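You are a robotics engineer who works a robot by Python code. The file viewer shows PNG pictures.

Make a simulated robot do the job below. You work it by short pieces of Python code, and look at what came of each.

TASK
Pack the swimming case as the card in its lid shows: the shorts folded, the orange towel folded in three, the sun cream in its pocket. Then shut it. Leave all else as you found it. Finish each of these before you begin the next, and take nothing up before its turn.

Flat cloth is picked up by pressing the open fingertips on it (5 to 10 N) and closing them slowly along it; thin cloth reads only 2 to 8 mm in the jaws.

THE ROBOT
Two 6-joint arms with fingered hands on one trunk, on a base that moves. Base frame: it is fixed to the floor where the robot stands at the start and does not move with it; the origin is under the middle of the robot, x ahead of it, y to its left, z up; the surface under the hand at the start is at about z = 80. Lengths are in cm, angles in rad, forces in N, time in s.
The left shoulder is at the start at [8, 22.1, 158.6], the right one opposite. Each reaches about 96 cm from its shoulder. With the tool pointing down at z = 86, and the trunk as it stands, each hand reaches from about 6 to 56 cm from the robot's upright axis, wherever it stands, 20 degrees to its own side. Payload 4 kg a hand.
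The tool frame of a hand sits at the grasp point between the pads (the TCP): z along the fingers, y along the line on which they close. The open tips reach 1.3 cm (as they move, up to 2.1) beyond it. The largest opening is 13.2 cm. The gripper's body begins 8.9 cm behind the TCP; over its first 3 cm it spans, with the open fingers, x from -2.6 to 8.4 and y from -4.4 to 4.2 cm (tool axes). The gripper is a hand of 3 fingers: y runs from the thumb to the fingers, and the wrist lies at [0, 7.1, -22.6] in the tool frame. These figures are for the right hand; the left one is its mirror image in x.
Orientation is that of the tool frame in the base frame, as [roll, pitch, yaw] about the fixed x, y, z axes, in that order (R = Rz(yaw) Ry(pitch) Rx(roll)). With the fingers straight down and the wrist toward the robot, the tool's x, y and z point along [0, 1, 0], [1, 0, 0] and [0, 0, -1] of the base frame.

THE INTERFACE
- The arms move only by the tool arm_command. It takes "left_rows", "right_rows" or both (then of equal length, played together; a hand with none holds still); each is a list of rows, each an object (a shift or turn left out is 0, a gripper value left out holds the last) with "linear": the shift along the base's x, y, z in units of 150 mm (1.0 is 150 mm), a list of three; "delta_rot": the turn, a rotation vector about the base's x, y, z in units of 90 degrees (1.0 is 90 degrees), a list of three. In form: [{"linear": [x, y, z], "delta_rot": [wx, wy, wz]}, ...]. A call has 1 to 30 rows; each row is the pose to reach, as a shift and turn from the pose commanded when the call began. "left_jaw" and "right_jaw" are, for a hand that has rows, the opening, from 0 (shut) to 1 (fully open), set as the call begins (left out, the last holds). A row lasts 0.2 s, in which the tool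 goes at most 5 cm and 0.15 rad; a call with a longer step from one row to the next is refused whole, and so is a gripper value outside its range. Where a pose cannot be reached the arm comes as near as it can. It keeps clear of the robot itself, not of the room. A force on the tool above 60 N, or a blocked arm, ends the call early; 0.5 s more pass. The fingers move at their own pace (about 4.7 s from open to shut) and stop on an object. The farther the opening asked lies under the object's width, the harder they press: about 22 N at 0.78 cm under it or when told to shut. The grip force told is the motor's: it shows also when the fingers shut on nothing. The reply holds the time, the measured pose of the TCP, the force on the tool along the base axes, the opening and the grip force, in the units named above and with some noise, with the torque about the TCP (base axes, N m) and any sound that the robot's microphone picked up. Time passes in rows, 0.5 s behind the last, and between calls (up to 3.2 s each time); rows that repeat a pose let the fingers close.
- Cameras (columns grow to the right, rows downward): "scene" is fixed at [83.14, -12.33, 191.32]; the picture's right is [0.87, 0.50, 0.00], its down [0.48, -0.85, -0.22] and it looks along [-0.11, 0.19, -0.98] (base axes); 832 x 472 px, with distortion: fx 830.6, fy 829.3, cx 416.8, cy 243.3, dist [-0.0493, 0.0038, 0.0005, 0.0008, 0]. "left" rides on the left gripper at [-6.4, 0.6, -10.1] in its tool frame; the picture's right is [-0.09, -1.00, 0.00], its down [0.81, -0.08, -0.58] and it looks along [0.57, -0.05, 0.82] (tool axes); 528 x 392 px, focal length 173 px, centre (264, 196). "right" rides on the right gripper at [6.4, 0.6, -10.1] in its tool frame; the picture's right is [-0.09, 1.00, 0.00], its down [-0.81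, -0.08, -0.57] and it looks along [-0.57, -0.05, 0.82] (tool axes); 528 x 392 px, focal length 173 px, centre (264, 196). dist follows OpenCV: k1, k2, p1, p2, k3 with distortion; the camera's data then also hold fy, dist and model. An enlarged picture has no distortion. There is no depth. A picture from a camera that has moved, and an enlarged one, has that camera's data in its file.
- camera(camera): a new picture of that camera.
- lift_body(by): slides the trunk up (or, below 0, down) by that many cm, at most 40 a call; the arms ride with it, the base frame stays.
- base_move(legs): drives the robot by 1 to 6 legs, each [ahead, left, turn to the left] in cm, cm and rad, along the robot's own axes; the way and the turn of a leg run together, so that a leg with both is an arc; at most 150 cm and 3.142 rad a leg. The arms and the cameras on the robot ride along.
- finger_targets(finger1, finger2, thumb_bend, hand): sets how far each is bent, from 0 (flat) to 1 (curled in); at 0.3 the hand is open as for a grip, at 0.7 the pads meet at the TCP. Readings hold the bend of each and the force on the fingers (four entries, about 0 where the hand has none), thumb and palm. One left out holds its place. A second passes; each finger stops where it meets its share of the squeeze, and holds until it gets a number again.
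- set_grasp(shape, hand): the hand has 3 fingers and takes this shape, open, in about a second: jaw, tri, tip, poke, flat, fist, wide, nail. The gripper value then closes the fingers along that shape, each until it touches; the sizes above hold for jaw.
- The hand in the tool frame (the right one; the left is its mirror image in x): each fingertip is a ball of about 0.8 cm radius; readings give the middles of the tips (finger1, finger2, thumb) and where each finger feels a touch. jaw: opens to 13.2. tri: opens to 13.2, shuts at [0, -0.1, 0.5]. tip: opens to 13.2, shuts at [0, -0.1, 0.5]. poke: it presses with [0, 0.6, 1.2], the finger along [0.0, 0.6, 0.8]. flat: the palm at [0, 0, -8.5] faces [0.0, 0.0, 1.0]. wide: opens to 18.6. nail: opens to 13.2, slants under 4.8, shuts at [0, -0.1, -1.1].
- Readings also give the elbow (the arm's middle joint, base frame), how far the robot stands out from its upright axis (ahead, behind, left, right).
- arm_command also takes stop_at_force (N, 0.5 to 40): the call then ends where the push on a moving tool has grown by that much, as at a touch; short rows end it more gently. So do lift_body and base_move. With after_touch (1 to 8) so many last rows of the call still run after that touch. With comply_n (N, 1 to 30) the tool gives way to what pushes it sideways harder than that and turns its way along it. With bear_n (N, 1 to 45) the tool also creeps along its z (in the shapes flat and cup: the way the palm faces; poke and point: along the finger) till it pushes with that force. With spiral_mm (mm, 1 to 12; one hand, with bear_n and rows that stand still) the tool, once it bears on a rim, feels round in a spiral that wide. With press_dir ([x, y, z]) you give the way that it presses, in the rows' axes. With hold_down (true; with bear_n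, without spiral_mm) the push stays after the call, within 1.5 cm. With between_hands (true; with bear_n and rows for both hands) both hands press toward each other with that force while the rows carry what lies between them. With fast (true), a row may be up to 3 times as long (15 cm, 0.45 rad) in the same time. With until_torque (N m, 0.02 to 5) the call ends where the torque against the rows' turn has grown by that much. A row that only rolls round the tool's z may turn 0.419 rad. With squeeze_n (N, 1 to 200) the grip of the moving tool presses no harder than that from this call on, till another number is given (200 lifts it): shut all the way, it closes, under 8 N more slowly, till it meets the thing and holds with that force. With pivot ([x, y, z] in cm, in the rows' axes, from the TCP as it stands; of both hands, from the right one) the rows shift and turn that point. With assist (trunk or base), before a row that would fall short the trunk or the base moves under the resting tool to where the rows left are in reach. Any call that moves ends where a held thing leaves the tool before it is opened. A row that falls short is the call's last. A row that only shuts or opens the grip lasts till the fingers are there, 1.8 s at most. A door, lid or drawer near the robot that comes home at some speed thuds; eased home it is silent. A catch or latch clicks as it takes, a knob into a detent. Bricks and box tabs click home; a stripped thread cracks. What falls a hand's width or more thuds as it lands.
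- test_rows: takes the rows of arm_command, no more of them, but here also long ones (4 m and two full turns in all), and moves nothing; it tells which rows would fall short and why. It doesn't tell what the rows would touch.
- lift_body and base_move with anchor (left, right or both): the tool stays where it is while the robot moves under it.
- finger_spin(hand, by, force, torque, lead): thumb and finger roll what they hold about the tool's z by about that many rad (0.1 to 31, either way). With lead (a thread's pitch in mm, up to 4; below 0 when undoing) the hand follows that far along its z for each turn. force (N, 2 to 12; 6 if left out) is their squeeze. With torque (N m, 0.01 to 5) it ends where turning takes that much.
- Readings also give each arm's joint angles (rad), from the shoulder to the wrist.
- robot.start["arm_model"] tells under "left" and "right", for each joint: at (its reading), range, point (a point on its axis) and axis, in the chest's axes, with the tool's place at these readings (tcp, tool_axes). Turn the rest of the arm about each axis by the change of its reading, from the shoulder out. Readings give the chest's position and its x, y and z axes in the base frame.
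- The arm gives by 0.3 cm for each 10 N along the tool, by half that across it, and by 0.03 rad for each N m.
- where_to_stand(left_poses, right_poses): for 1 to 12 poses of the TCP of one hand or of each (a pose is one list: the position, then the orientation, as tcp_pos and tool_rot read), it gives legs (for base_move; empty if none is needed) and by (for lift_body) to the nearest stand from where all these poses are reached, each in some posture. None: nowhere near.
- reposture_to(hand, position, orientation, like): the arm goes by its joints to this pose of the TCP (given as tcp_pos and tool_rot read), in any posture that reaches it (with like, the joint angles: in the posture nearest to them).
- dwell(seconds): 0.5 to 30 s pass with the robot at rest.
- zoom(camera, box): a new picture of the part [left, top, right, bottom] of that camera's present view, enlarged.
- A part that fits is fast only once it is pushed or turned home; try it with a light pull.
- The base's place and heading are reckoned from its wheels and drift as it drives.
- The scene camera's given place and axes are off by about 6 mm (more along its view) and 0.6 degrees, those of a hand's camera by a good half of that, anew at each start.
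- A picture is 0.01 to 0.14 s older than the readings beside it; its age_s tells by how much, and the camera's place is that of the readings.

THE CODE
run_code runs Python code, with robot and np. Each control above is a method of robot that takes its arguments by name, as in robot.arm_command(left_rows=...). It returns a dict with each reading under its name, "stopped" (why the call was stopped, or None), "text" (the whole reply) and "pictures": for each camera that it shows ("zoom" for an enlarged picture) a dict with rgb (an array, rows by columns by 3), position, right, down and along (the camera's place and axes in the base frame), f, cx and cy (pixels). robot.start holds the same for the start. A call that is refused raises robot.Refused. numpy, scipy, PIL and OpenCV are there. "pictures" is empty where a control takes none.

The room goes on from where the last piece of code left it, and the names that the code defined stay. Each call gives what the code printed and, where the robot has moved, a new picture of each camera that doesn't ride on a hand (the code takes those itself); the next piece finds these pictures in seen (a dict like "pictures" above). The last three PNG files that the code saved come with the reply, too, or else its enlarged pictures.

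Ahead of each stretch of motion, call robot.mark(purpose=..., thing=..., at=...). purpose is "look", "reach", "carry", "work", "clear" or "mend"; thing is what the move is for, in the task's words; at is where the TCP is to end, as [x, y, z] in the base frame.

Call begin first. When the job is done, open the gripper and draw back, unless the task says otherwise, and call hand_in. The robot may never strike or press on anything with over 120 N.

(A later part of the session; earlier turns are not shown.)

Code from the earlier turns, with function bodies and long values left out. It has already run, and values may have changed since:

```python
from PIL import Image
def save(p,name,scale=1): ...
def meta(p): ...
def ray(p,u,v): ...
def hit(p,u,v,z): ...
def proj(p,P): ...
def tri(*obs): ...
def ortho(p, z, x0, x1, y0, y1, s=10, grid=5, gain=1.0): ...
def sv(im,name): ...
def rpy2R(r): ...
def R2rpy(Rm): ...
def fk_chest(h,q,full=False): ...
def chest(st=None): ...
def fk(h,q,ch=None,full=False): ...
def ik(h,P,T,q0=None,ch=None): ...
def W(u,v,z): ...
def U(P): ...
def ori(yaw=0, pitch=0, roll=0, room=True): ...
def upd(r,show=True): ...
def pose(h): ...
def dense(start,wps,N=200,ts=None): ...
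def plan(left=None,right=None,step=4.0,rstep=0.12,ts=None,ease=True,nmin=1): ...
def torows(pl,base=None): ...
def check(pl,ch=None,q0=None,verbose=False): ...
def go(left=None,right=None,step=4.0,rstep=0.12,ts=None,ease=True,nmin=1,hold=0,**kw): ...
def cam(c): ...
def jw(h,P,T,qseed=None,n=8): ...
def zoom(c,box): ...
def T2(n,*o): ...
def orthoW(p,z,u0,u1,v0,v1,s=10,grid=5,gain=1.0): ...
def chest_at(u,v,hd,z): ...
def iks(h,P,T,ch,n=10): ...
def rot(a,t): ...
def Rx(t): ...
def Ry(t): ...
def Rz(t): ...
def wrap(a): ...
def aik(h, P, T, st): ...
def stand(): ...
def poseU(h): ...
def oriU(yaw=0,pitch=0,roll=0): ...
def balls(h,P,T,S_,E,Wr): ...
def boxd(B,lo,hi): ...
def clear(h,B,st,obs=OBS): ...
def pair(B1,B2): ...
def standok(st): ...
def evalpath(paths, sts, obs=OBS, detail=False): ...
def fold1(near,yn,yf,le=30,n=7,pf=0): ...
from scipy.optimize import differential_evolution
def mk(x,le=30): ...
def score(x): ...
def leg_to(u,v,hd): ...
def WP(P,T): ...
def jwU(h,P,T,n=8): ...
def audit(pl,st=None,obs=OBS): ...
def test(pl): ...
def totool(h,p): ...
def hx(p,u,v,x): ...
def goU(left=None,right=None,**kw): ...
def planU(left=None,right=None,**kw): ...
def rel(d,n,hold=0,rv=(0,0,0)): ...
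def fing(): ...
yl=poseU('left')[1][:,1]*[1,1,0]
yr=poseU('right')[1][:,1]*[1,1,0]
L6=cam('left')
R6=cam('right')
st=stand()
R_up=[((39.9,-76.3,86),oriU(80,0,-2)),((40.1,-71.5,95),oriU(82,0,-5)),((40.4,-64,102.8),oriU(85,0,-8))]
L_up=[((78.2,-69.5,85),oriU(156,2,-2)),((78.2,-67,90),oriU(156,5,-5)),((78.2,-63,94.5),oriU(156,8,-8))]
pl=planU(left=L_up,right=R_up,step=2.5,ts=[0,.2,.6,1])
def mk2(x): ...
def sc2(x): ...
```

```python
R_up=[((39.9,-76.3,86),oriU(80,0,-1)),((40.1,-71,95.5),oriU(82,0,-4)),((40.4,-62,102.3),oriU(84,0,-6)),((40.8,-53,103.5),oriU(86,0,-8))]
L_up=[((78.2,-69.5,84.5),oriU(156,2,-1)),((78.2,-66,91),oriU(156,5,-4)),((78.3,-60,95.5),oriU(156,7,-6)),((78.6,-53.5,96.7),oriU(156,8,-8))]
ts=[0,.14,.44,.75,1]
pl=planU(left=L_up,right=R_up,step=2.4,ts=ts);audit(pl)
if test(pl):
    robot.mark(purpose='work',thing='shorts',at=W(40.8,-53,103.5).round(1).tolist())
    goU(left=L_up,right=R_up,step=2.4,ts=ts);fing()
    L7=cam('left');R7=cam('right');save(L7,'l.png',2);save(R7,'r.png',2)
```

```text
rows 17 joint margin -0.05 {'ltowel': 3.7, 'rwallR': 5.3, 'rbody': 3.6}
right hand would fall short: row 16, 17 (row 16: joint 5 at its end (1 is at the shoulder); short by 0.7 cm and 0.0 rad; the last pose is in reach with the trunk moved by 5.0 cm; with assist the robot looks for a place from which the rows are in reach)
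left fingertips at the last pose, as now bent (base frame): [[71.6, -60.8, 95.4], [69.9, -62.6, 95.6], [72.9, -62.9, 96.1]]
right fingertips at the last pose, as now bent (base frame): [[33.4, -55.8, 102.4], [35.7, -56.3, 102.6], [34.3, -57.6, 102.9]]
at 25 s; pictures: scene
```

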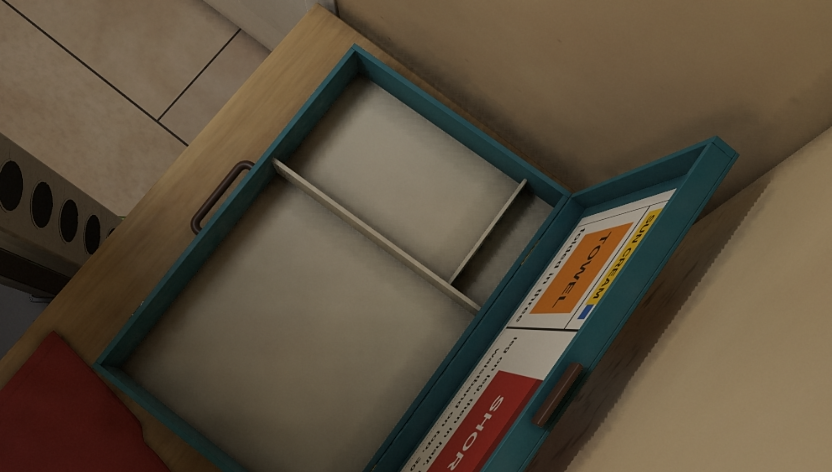

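```python
R_up=[((39.9,-76.3,86),oriU(82,0,-1)),((40.1,-71,95.5),oriU(88,2,-3)),((40.4,-62,102.3),oriU(94,4,-5)),((40.8,-53,103.5),oriU(99,5,-6))]
pl=planU(left=L_up,right=R_up,step=2.4,ts=ts);audit(pl)
if test(pl):
    robot.mark(purpose='work',thing='shorts',at=W(40.8,-53,103.5).round(1).tolist())
    goU(left=L_up,right=R_up,step=2.4,ts=ts);fing()
    L7=cam('left');R7=cam('right');save(L7,'l.png',2);save(R7,'r.png',2)
```

```text
rows 17 joint margin 0.13 {'ltowel': 3.7, 'rwallR': 5.3, 'rbody': 2.7}
in reach
t=28.8 stopped=None
 left uvz=[ 78.59 -53.37  96.28] F=[-0.4, -0.6, -0.8] w=0.67 gf=22.2 q=[ 0.13 -0.02  0.    2.   -0.33 -1.16 -2.66]
 right uvz=[ 40.82 -52.96 103.19] F=[2.0, -0.6, -0.6] w=0.00 gf=21.9 q=[-1.01 -0.11  0.    2.34 -0.85 -1.87 -2.1 ]
 left joints allow a turn about the tool's z of: [0.175, -1.396]
 right joints allow a turn about the tool's z of: [0.175, -0.873]
  left [0.0, 0.1, 0.0, 0.0, 0.0, 0.0] [0.7, 0.69, 0.75] [[-1.29, 0.9, 0.36], [1.2, 1.12, 0.42], [0.03, -0.65, 0.16]]
  right [0.0, 0.0, 0.1, 0.0, 0.1, 0.1] [0.67, 0.67, 0.7] [[1.2, 1.29, 0.52], [-1.16, 1.24, 0.49], [0.05, -0.03, 0.33]]
at 29 s; pictures: scene, l.png, r.png
```

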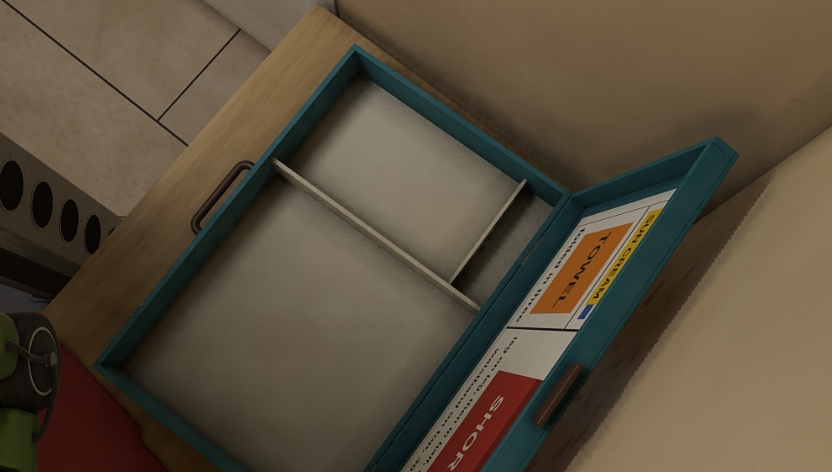

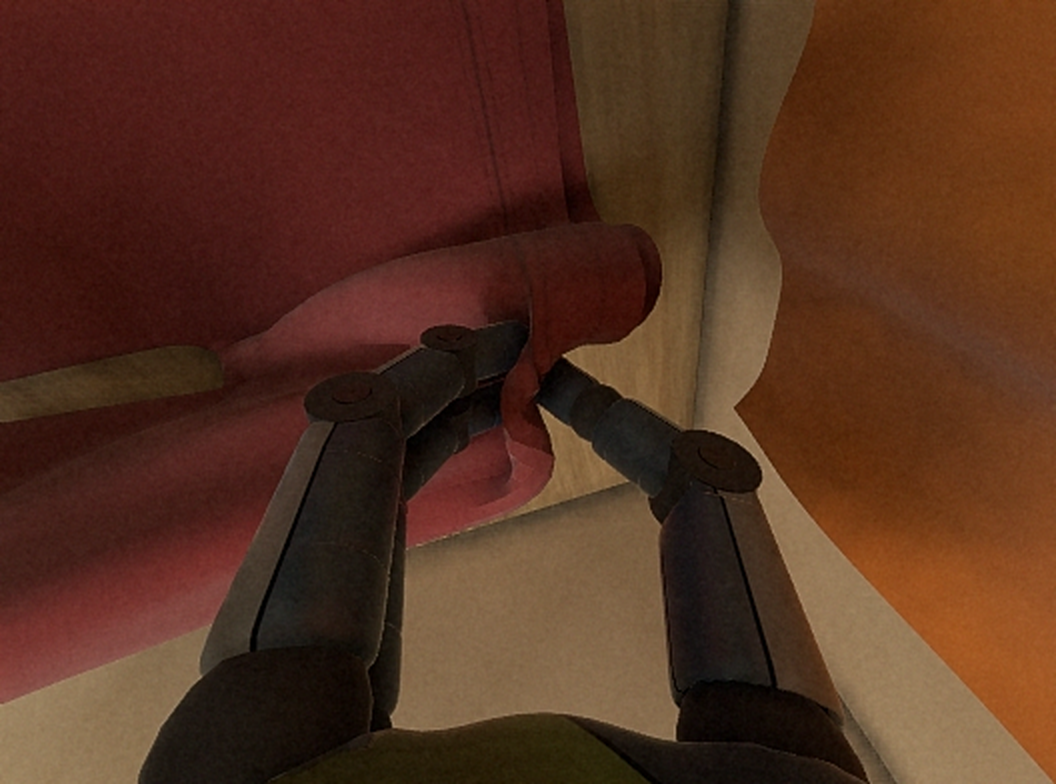

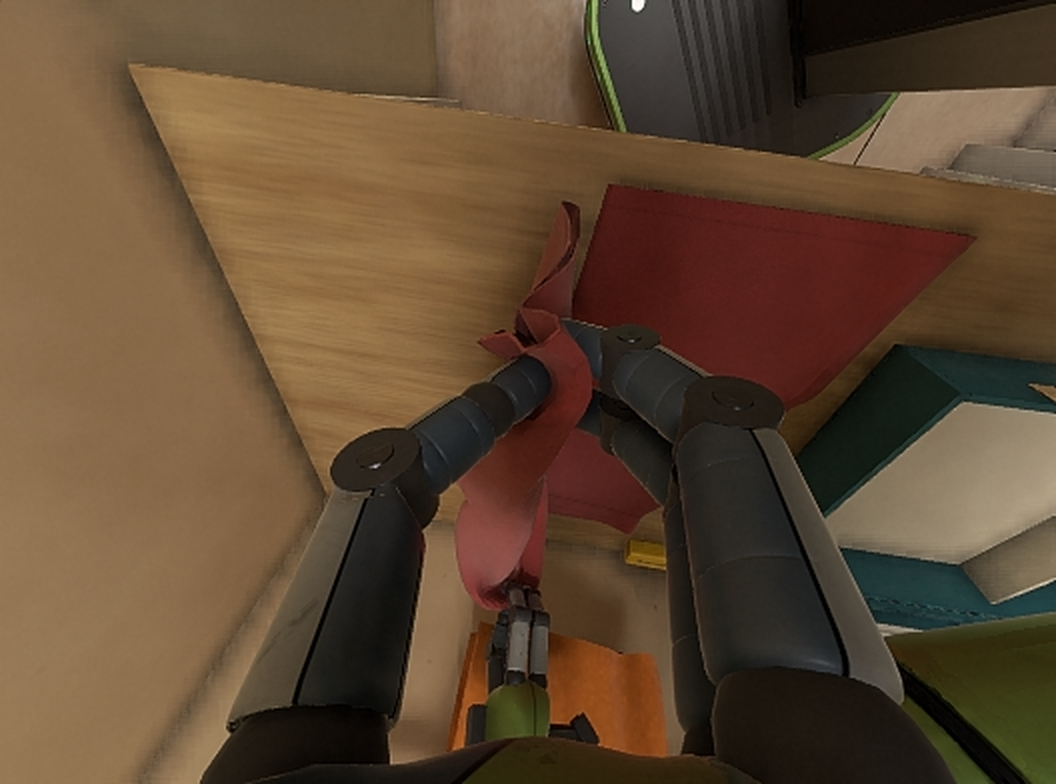

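```python
lg=leg_to(22.5,1.5,-52);print(lg)
for f in(0,.5,1):
    s0=np.array(stand());s=s0+(np.array([22.5,1.5,-52,s0[3]])-s0)*f
    jm,cl,br=evalpath({h:[poseU(h)] for h in('left','right')},[s],detail=True);print(round(jm,2),br,{k:float(round(v,1)) for k,v in cl.items() if v<6})
upd(robot.base_move(legs=[lg],anchor='both'));print(np.round(stand(),2))
L8=cam('left');R8=cam('right');save(L8,'l.png',2);save(R8,'r.png',2);sv(orthoW(R8,80.5,28,95,-75,-5,s=13),'b.png')
```

```text
[-22.175171282058653, 15.073344969162445, 0.09449172907932855]
0.13 {'left': [[0.14, -0.02, 0.0, 2.01, -0.32, -1.16, -2.66]], 'right': [[-1.02, -0.11, 0.0, 2.33, -0.85, -1.87, -2.1]]} {'ltowel': 3.7, 'rbody': 2.9}
0.28 {'left': [[-0.1, 0.29, 0.0, 1.61, -0.48, -1.15, -2.45]], 'right': [[-0.55, -0.06, 0.0, 2.28, -0.64, -1.65, -2.35]]} {'ltowel': 3.7}
0.44 {'left': [[-0.25, 0.69, 0.0, 0.97, -0.62, -1.0, -2.2]], 'right': [[-0.18, 0.1, 0.0, 2.1, -0.44, -1.49, -2.56]]} {'ltowel': 3.7}
t=36.1 stopped=None
 left uvz=[ 78.68 -53.75  96.23] F=[0.5, -0.2, -0.6] w=0.67 gf=22.2 q=[-0.26  0.69  0.    0.97 -0.62 -1.   -2.2 ]
 right uvz=[ 40.95 -53.13 103.18] F=[1.6, 0.6, -0.8] w=0.00 gf=21.8 q=[-0.17  0.1   0.    2.11 -0.42 -1.49 -2.57]
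[ 22.76   1.49 -52.31 144.52]
at 36 s; pictures: scene, l.png, r.png, b.png
```

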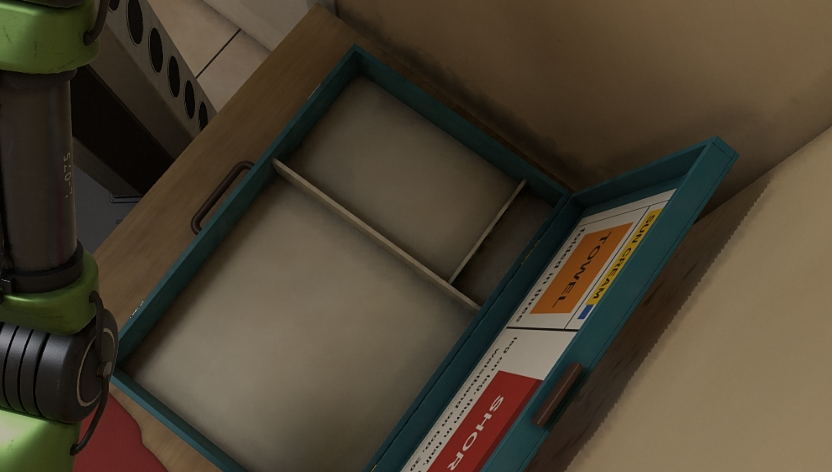

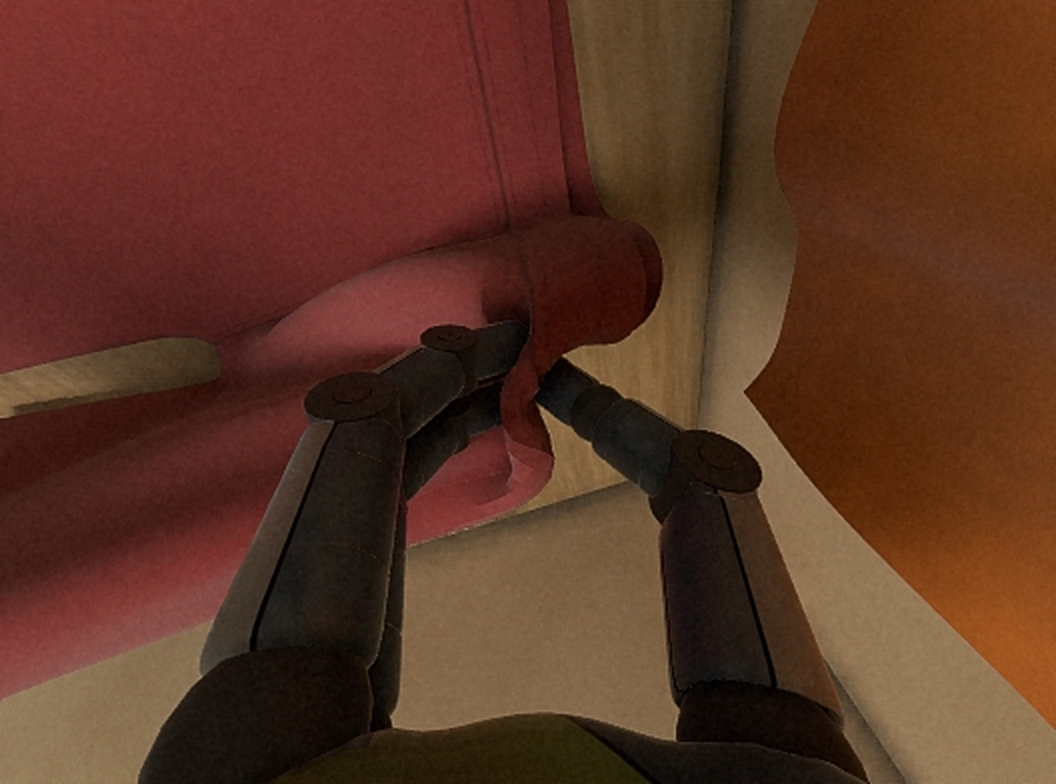

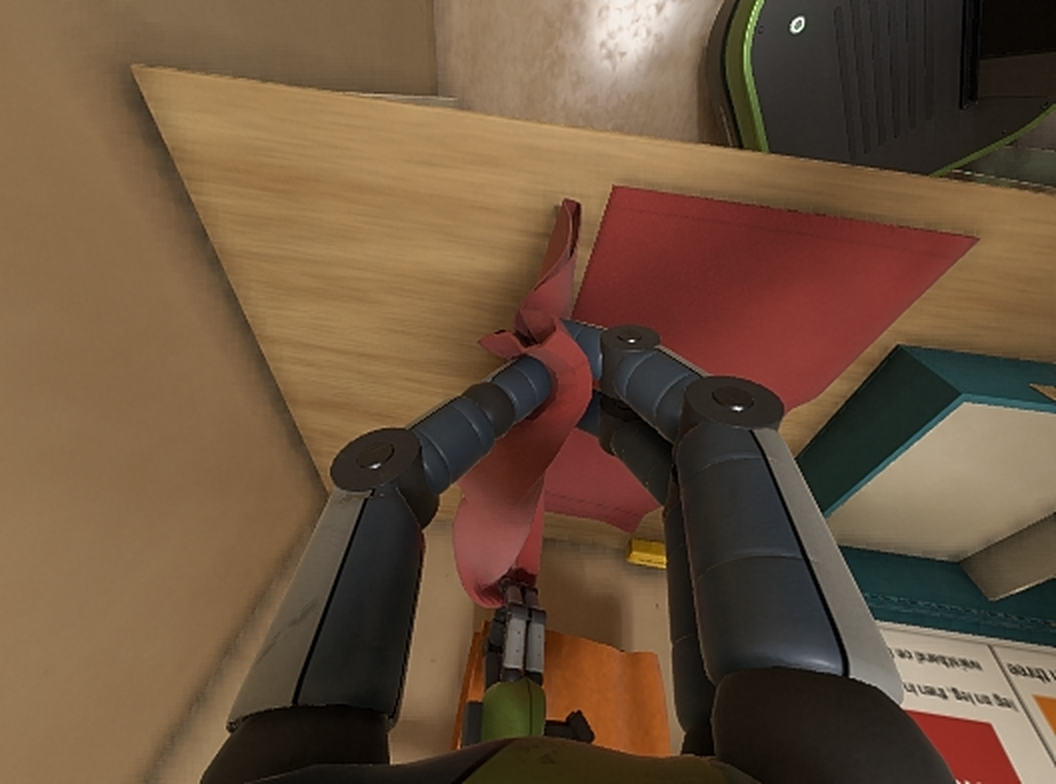

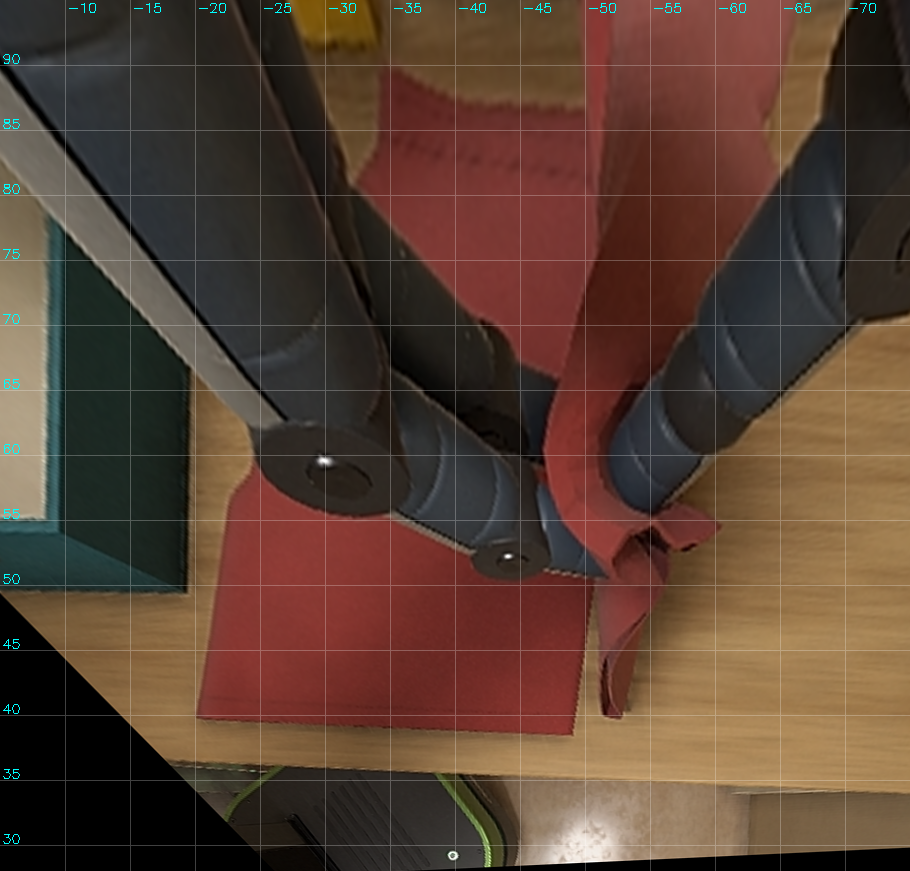

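```python
R_dn=[((41.1,-47,101.4),oriU(101,6,-10)),((41.3,-40,97.6),oriU(104,7,-16)),((41.5,-32.5,91.2),oriU(106,8,-23)),((41.7,-27.8,86),oriU(106,8,-30))]
L_dn=[((78.8,-49.5,95.4),oriU(154,8,-11)),((79,-44.5,93),oriU(151,8,-16)),((79.2,-40,89.3),oriU(148,8,-22)),((79.4,-37.3,86),oriU(145,8,-28))]
ts=[0,.2,.47,.77,1]
pl=planU(left=L_dn,right=R_dn,step=2.2,ts=ts);audit(pl)
if test(pl):
    robot.mark(purpose='work',thing='shorts',at=W(41.7,-27.8,86).round(1).tolist())
    goU(left=L_dn,right=R_dn,step=2.2,ts=ts)
    L9=cam('left');R9=cam('right');save(L9,'l.png',2);save(R9,'r.png',2);sv(orthoW(R9,81,28,95,-75,-5,s=13),'b.png')
```

```text
rows 16 joint margin 0.35 {'ltowel': 2.9, 'llid': 4.9, 'rcase': 5.3}
in reach
t=40.1 stopped=None
 left uvz=[ 79.35 -37.13  85.96] F=[-1.6, 0.6, 0.4] w=0.67 gf=22.1 q=[ 0.01  0.08  0.    1.48 -0.22 -0.44 -2.54]
 right uvz=[ 41.73 -27.76  86.04] F=[3.6, -0.8, 1.1] w=0.00 gf=21.9 q=[-1.2  -0.27  0.    1.79 -1.25 -1.54 -1.55]
 left joints allow a turn about the tool's z of: [0.0, -5.76]
 right joints allow a turn about the tool's z of: [0.873, -1.222]
at 40 s; pictures: scene, l.png, r.png, b.png
```

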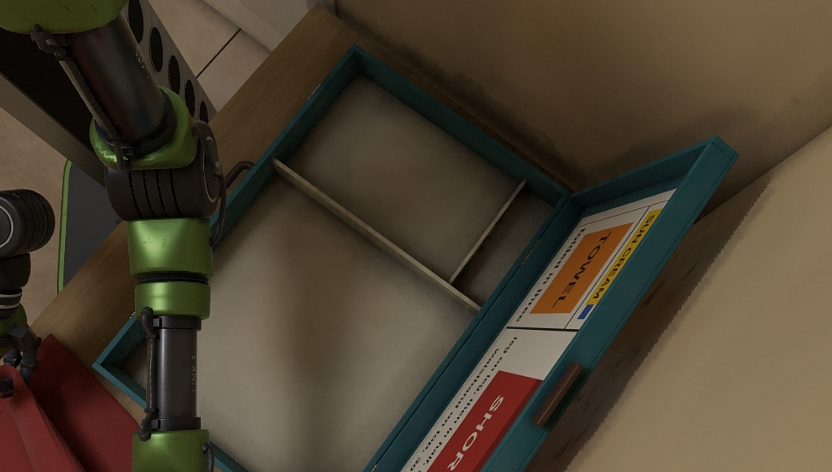

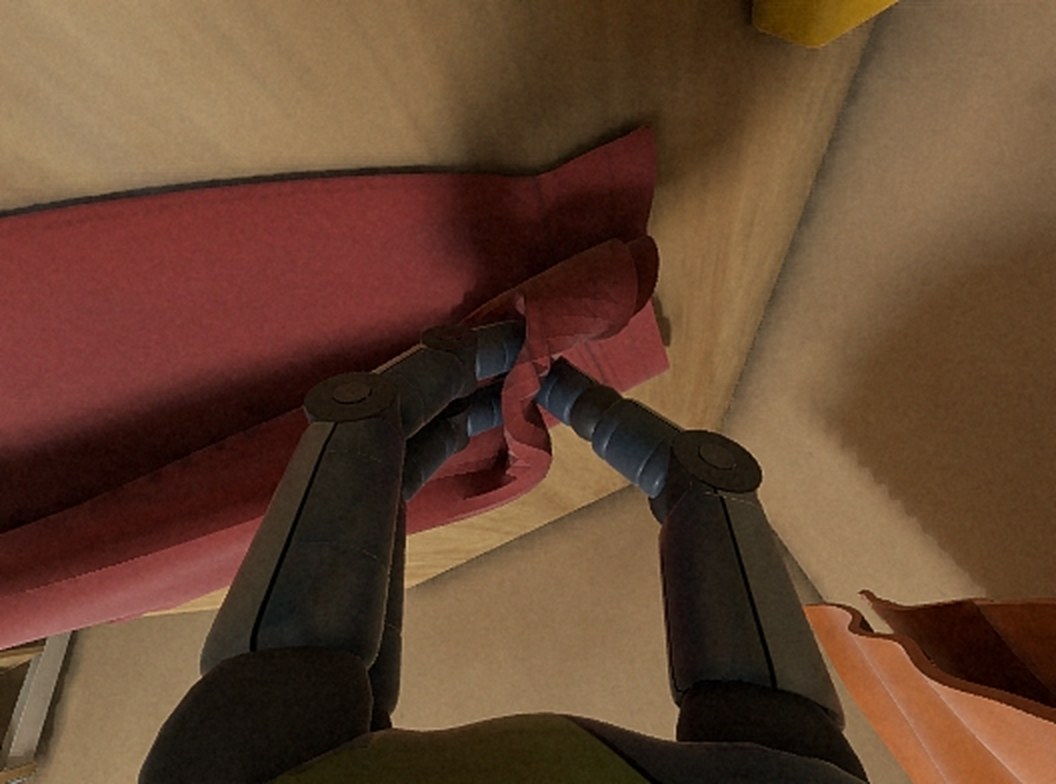

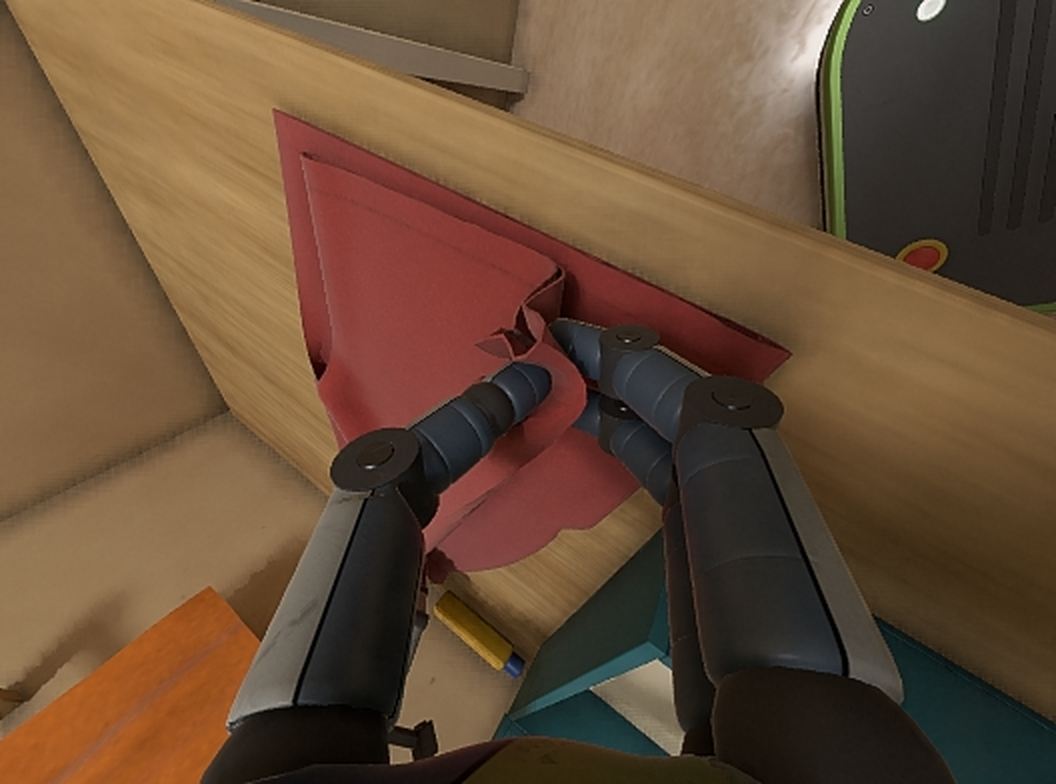

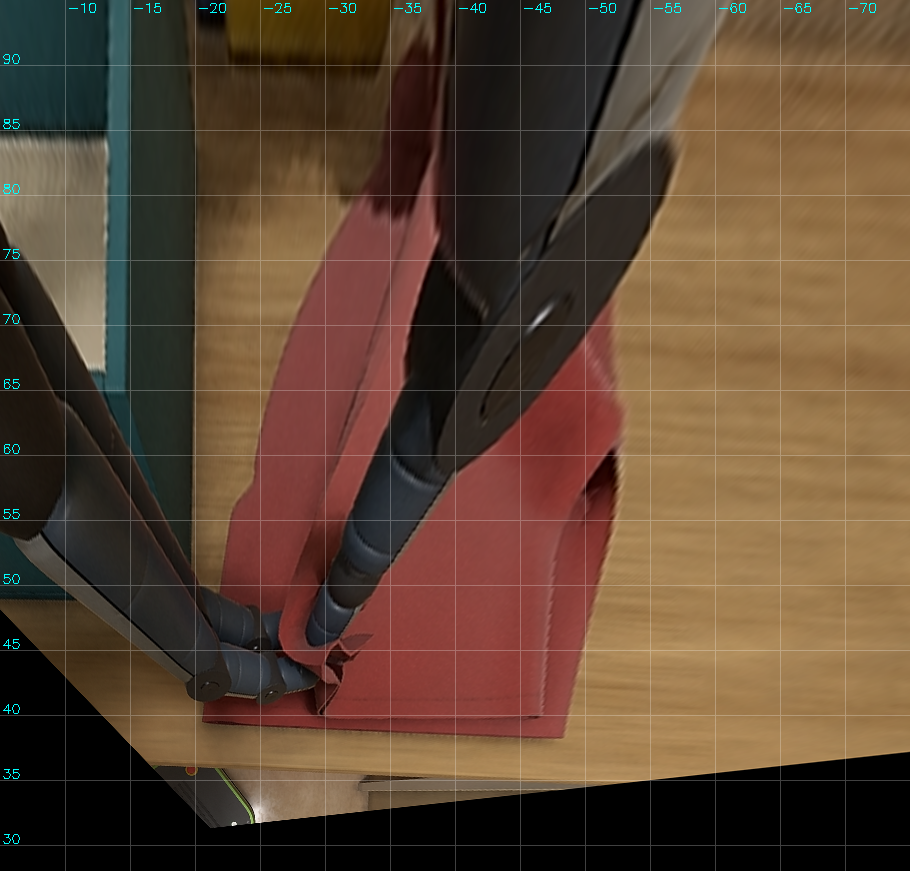

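```python
R_a=[((41.0,-26.3,84.3),oriU(106,8,-36))];L_a=[((79.4,-36.3,84.8),oriU(143,8,-30))]
pl=planU(left=L_a,right=R_a,step=1,rstep=.05);audit(pl)
st=stand()
pp={'right':[(np.array(p),T) for p,T in[((41,-23,84.2),oriU(106,8,-34)),((41,-19,84.2),oriU(106,8,-28)),((40.5,-19,90),oriU(110,8,-15))]],'left':[(np.array(p),T) for p,T in[((79.2,-34.5,85.5),oriU(143,8,-28)),((78.5,-32.5,88),oriU(143,8,-24)),((76,-32,94),oriU(143,8,-15))]]}
jm,cl,br=evalpath(pp,[st]*3,detail=True);print(round(jm,2),{k:float(round(v,1)) for k,v in cl.items() if v<6},br)
if test(pl):
    robot.mark(purpose='work',thing='shorts',at=W(41,-26.3,84.3).round(1).tolist())
    goU(left=L_a,right=R_a,step=1,rstep=.05)
```

```text
rows 4 joint margin 0.32 {'ltowel': 3.8, 'llid': 3.8, 'lcase': 4.6, 'rcase': 5.1}
0.24 {'rcase': 4.4, 'ltowel': 3.9, 'llid': 1.5, 'lcase': 4.0, 'pair': 4.8} {'right': [[-1.39, -0.21, 0.0, 1.65, -1.28, -1.71, -1.44], [-1.46, -0.19, 0.0, 1.68, -1.18, -1.77, -1.42], [-1.35, -0.28, 0.0, 2.03, -1.0, -1.7, -1.65]], 'left': [[0.06, 0.02, 0.0, 1.53, -0.06, -0.42, -2.73], [0.06, -0.02, 0.0, 1.67, -0.09, -0.57, -2.76], [-0.03, 0.01, 0.0, 1.87, -0.22, -0.93, -2.73]]}
in reach
t=41.5 stopped=None
 left uvz=[ 79.33 -36.34  84.74] F=[-2.5, 0.8, 0.9] w=0.69 gf=21.8 q=[ 0.04  0.05  0.    1.46 -0.1  -0.35 -2.66]
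 right uvz=[ 41.13 -26.27  84.34] F=[4.8, -1.6, 1.7] w=0.00 gf=22.0 q=[-1.3  -0.25  0.    1.67 -1.32 -1.62 -1.45]
 left joints allow a turn about the tool's z of: [0.0, -5.934]
 right joints allow a turn about the tool's z of: [0.698, -1.396]
at 41 s; pictures: scene
```

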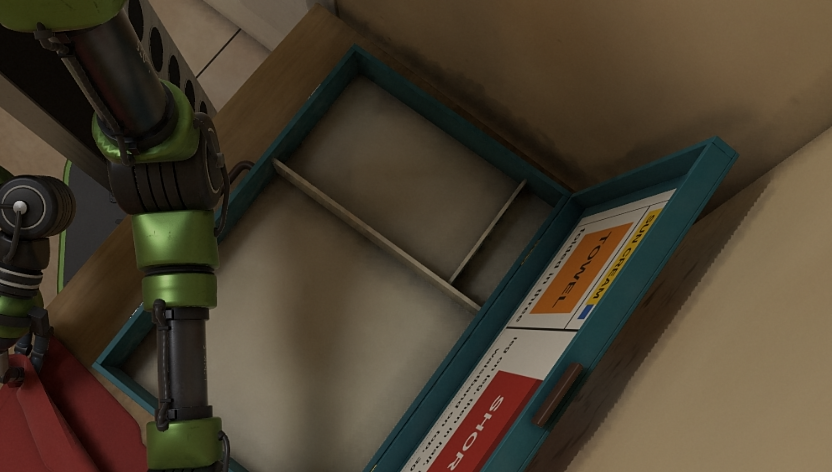

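```python
robot.mark(purpose='clear',thing='shorts',at=W(41,-25,84.5).round(1).tolist())
upd(robot.arm_command(left_rows=rel((0,0,0),3)+rel((0,1.2,.3),4),right_rows=rel((0,0,0),3)+rel((0,1.2,.3),4),left_jaw=.36,right_jaw=.3))
L10=cam('left');R10=cam('right');save(L10,'l.png',2);save(R10,'r.png',2)
```

```text
t=44.5 stopped=None
 left uvz=[ 79.44 -35.19  85.21] F=[1.6, -1.7, 1.6] w=4.83 gf=0.1 q=[ 0.06  0.03  0.    1.5  -0.04 -0.37 -2.72]
 right uvz=[ 40.93 -25.08  84.61] F=[0.8, 0.6, 1.1] w=4.01 gf=0.0 q=[-1.34 -0.24  0.    1.67 -1.32 -1.67 -1.45]
 left joints allow a turn about the tool's z of: [0.0, 0.0]
 right joints allow a turn about the tool's z of: [0.524, -1.396]
at 45 s; pictures: scene, l.png, r.png
```

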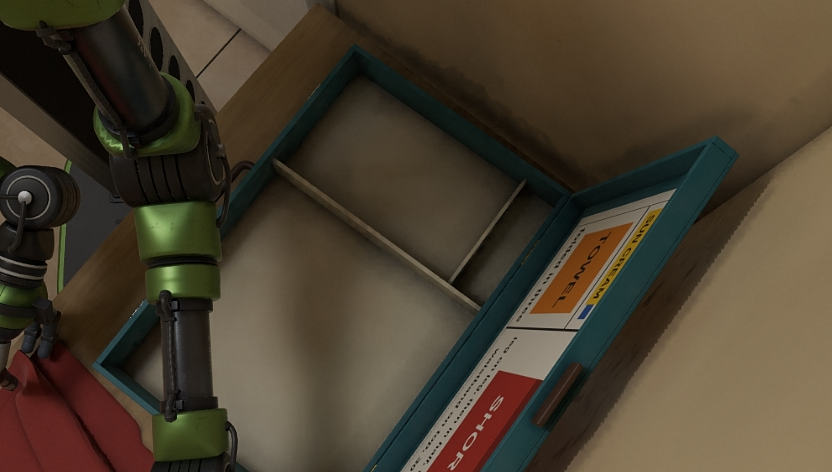

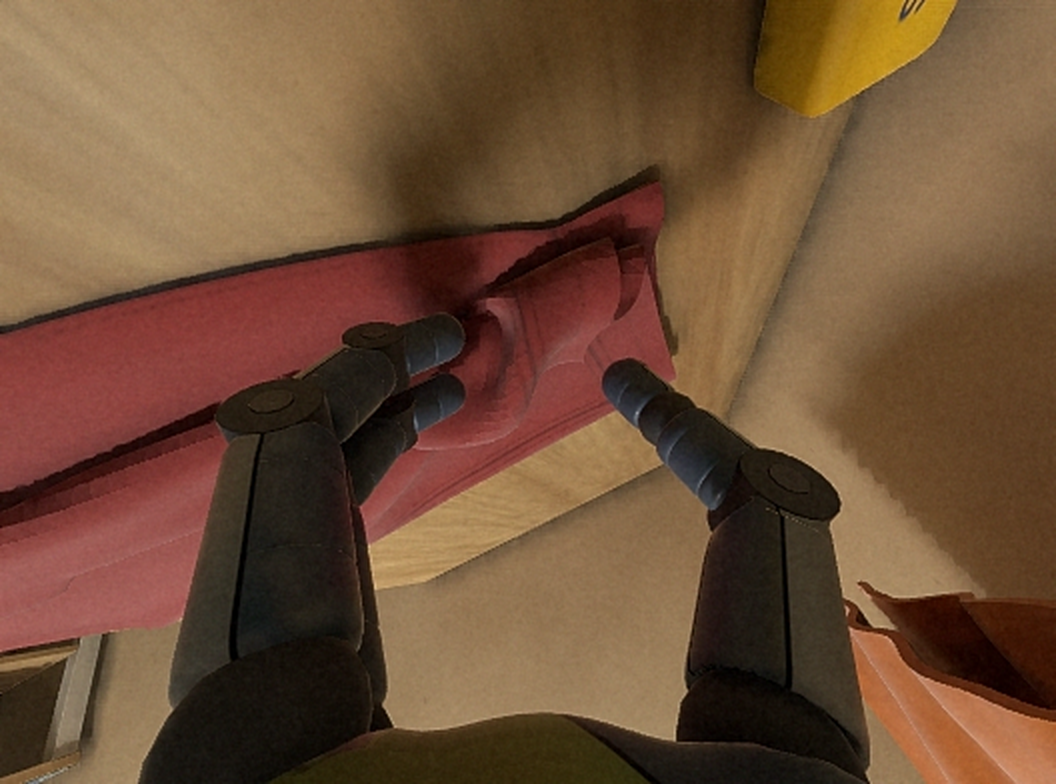

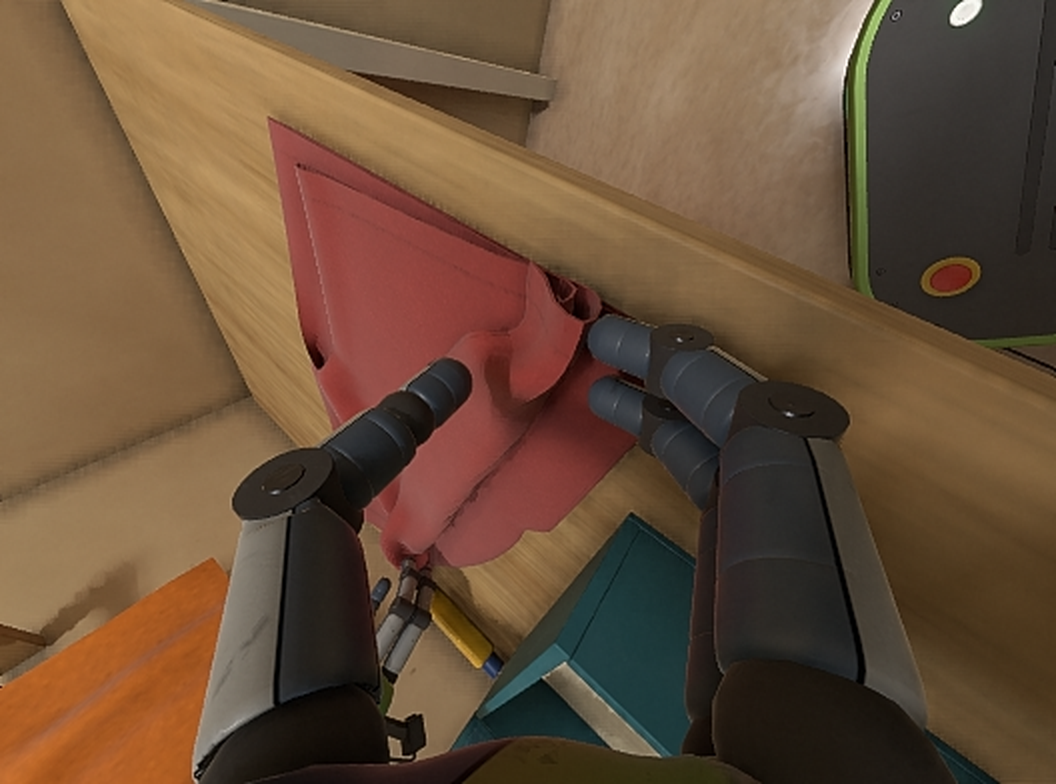

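```python
Z1=zoom('right',[180,100,350,300]);save(Z1,'z1.png',2)
Z2=zoom('left',[170,70,360,290]);save(Z2,'z2.png',2)
Z3=zoom('scene',[0,320,200,472]);Image.fromarray(np.clip(Z3['rgb']*1.5,0,255).astype('uint8')).save('z3.png')
```

```text
at 45 s; pictures: z1.png, z2.png, z3.png
```

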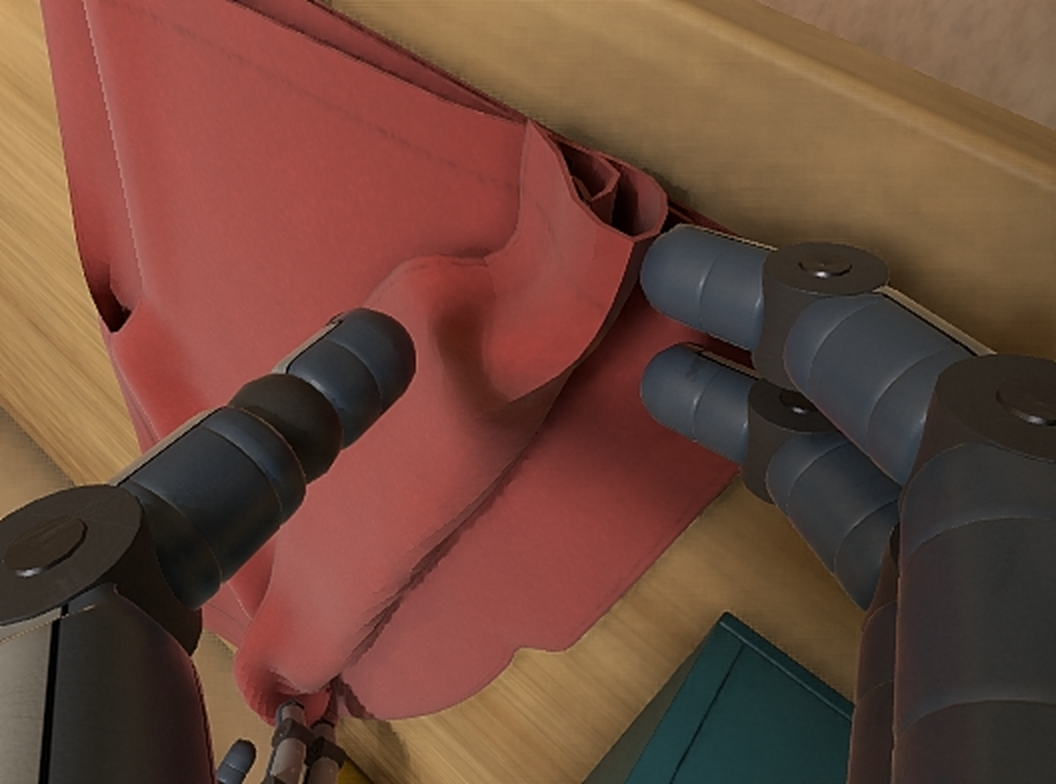

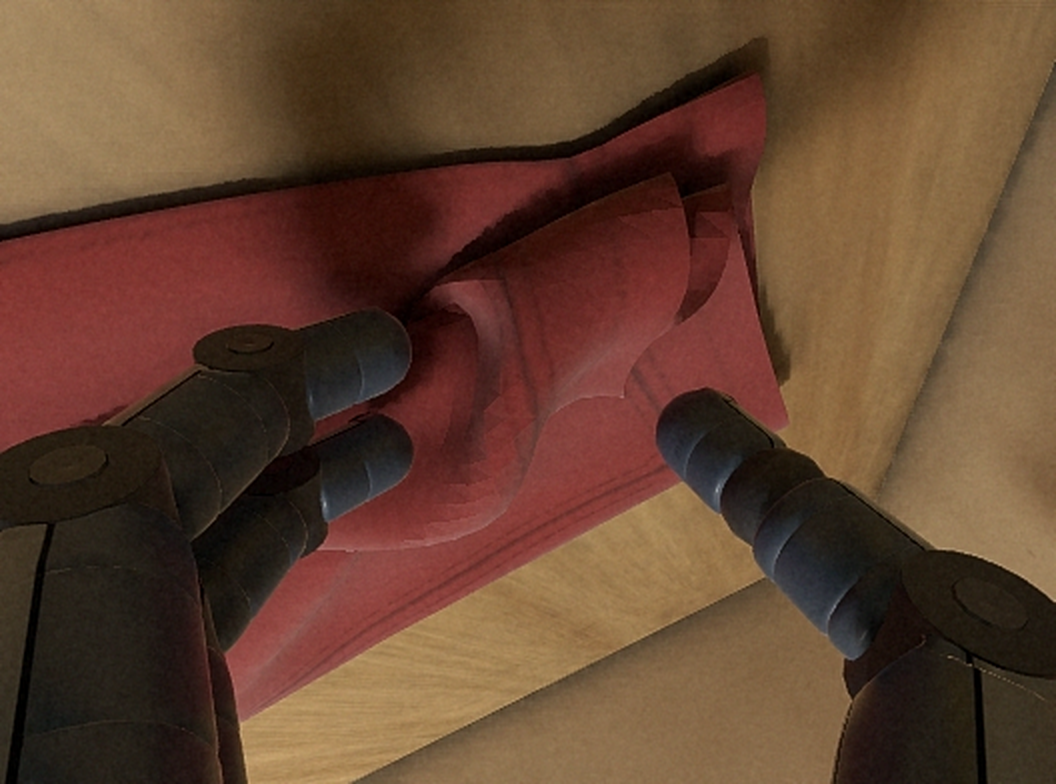

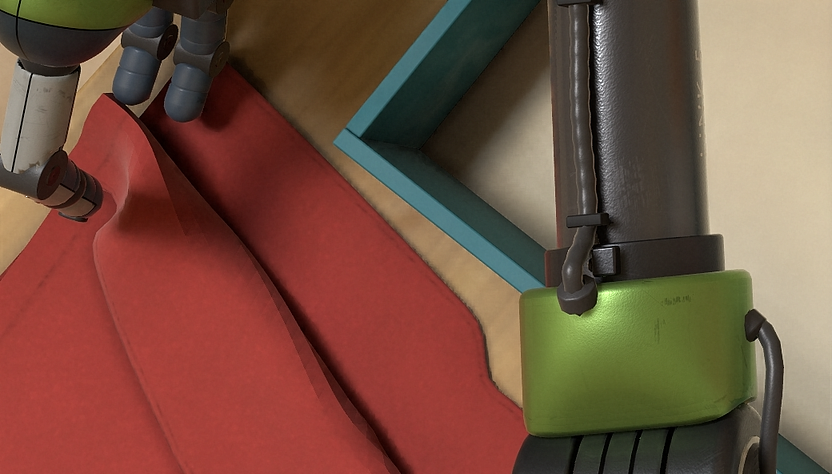

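```python
R_a=[((41.5,-25.5,88),oriU(104,6,-24)),((43,-30,90),oriU(100,3,5))];L_a=[((79,-35.5,88.5),oriU(152,6,-20)),((76.5,-42,90.5),oriU(172,0,5))]
pl=planU(left=L_a,right=R_a,step=3,ts=[0,.35,1]);audit(pl)
if test(pl):
    robot.mark(purpose='mend',thing='shorts',at=W(43,-30,90).round(1).tolist())
    goU(left=L_a,right=R_a,step=3,ts=[0,.35,1])
    L11=cam('left');R11=cam('right');save(L11,'l.png',2);save(R11,'r.png',2)
    sv(np.hstack([orthoW(R11,82,30,92,-58,-14,s=14),orthoW(L11,82,30,92,-58,-14,s=14,gain=1.3),orthoW(cam('scene'),82,30,92,-40,-14,s=14,gain=1.5)]),'b.png')
```

```text
rows 8 joint margin 0.35 {'ltowel': 3.1, 'llid': 2.9, 'lcase': 5.0, 'rcase': 5.1}
in reach
t=47.5 stopped=None
 left uvz=[ 76.58 -42.12  90.49] F=[0.7, 0.5, -0.2] w=4.83 gf=0.2 q=[-0.22  0.55  0.    1.1  -0.63 -1.33 -2.13]
 right uvz=[ 43.03 -30.03  89.99] F=[0.2, 0.2, 0.0] w=4.01 gf=0.1 q=[-0.7  -0.18  0.    2.04 -0.55 -1.54 -2.01]
 left joints allow a turn about the tool's z of: [0.698, -1.047]
 right joints allow a turn about the tool's z of: [0.698, -0.873]
at 47 s; pictures: scene, l.png, r.png, b.png
```

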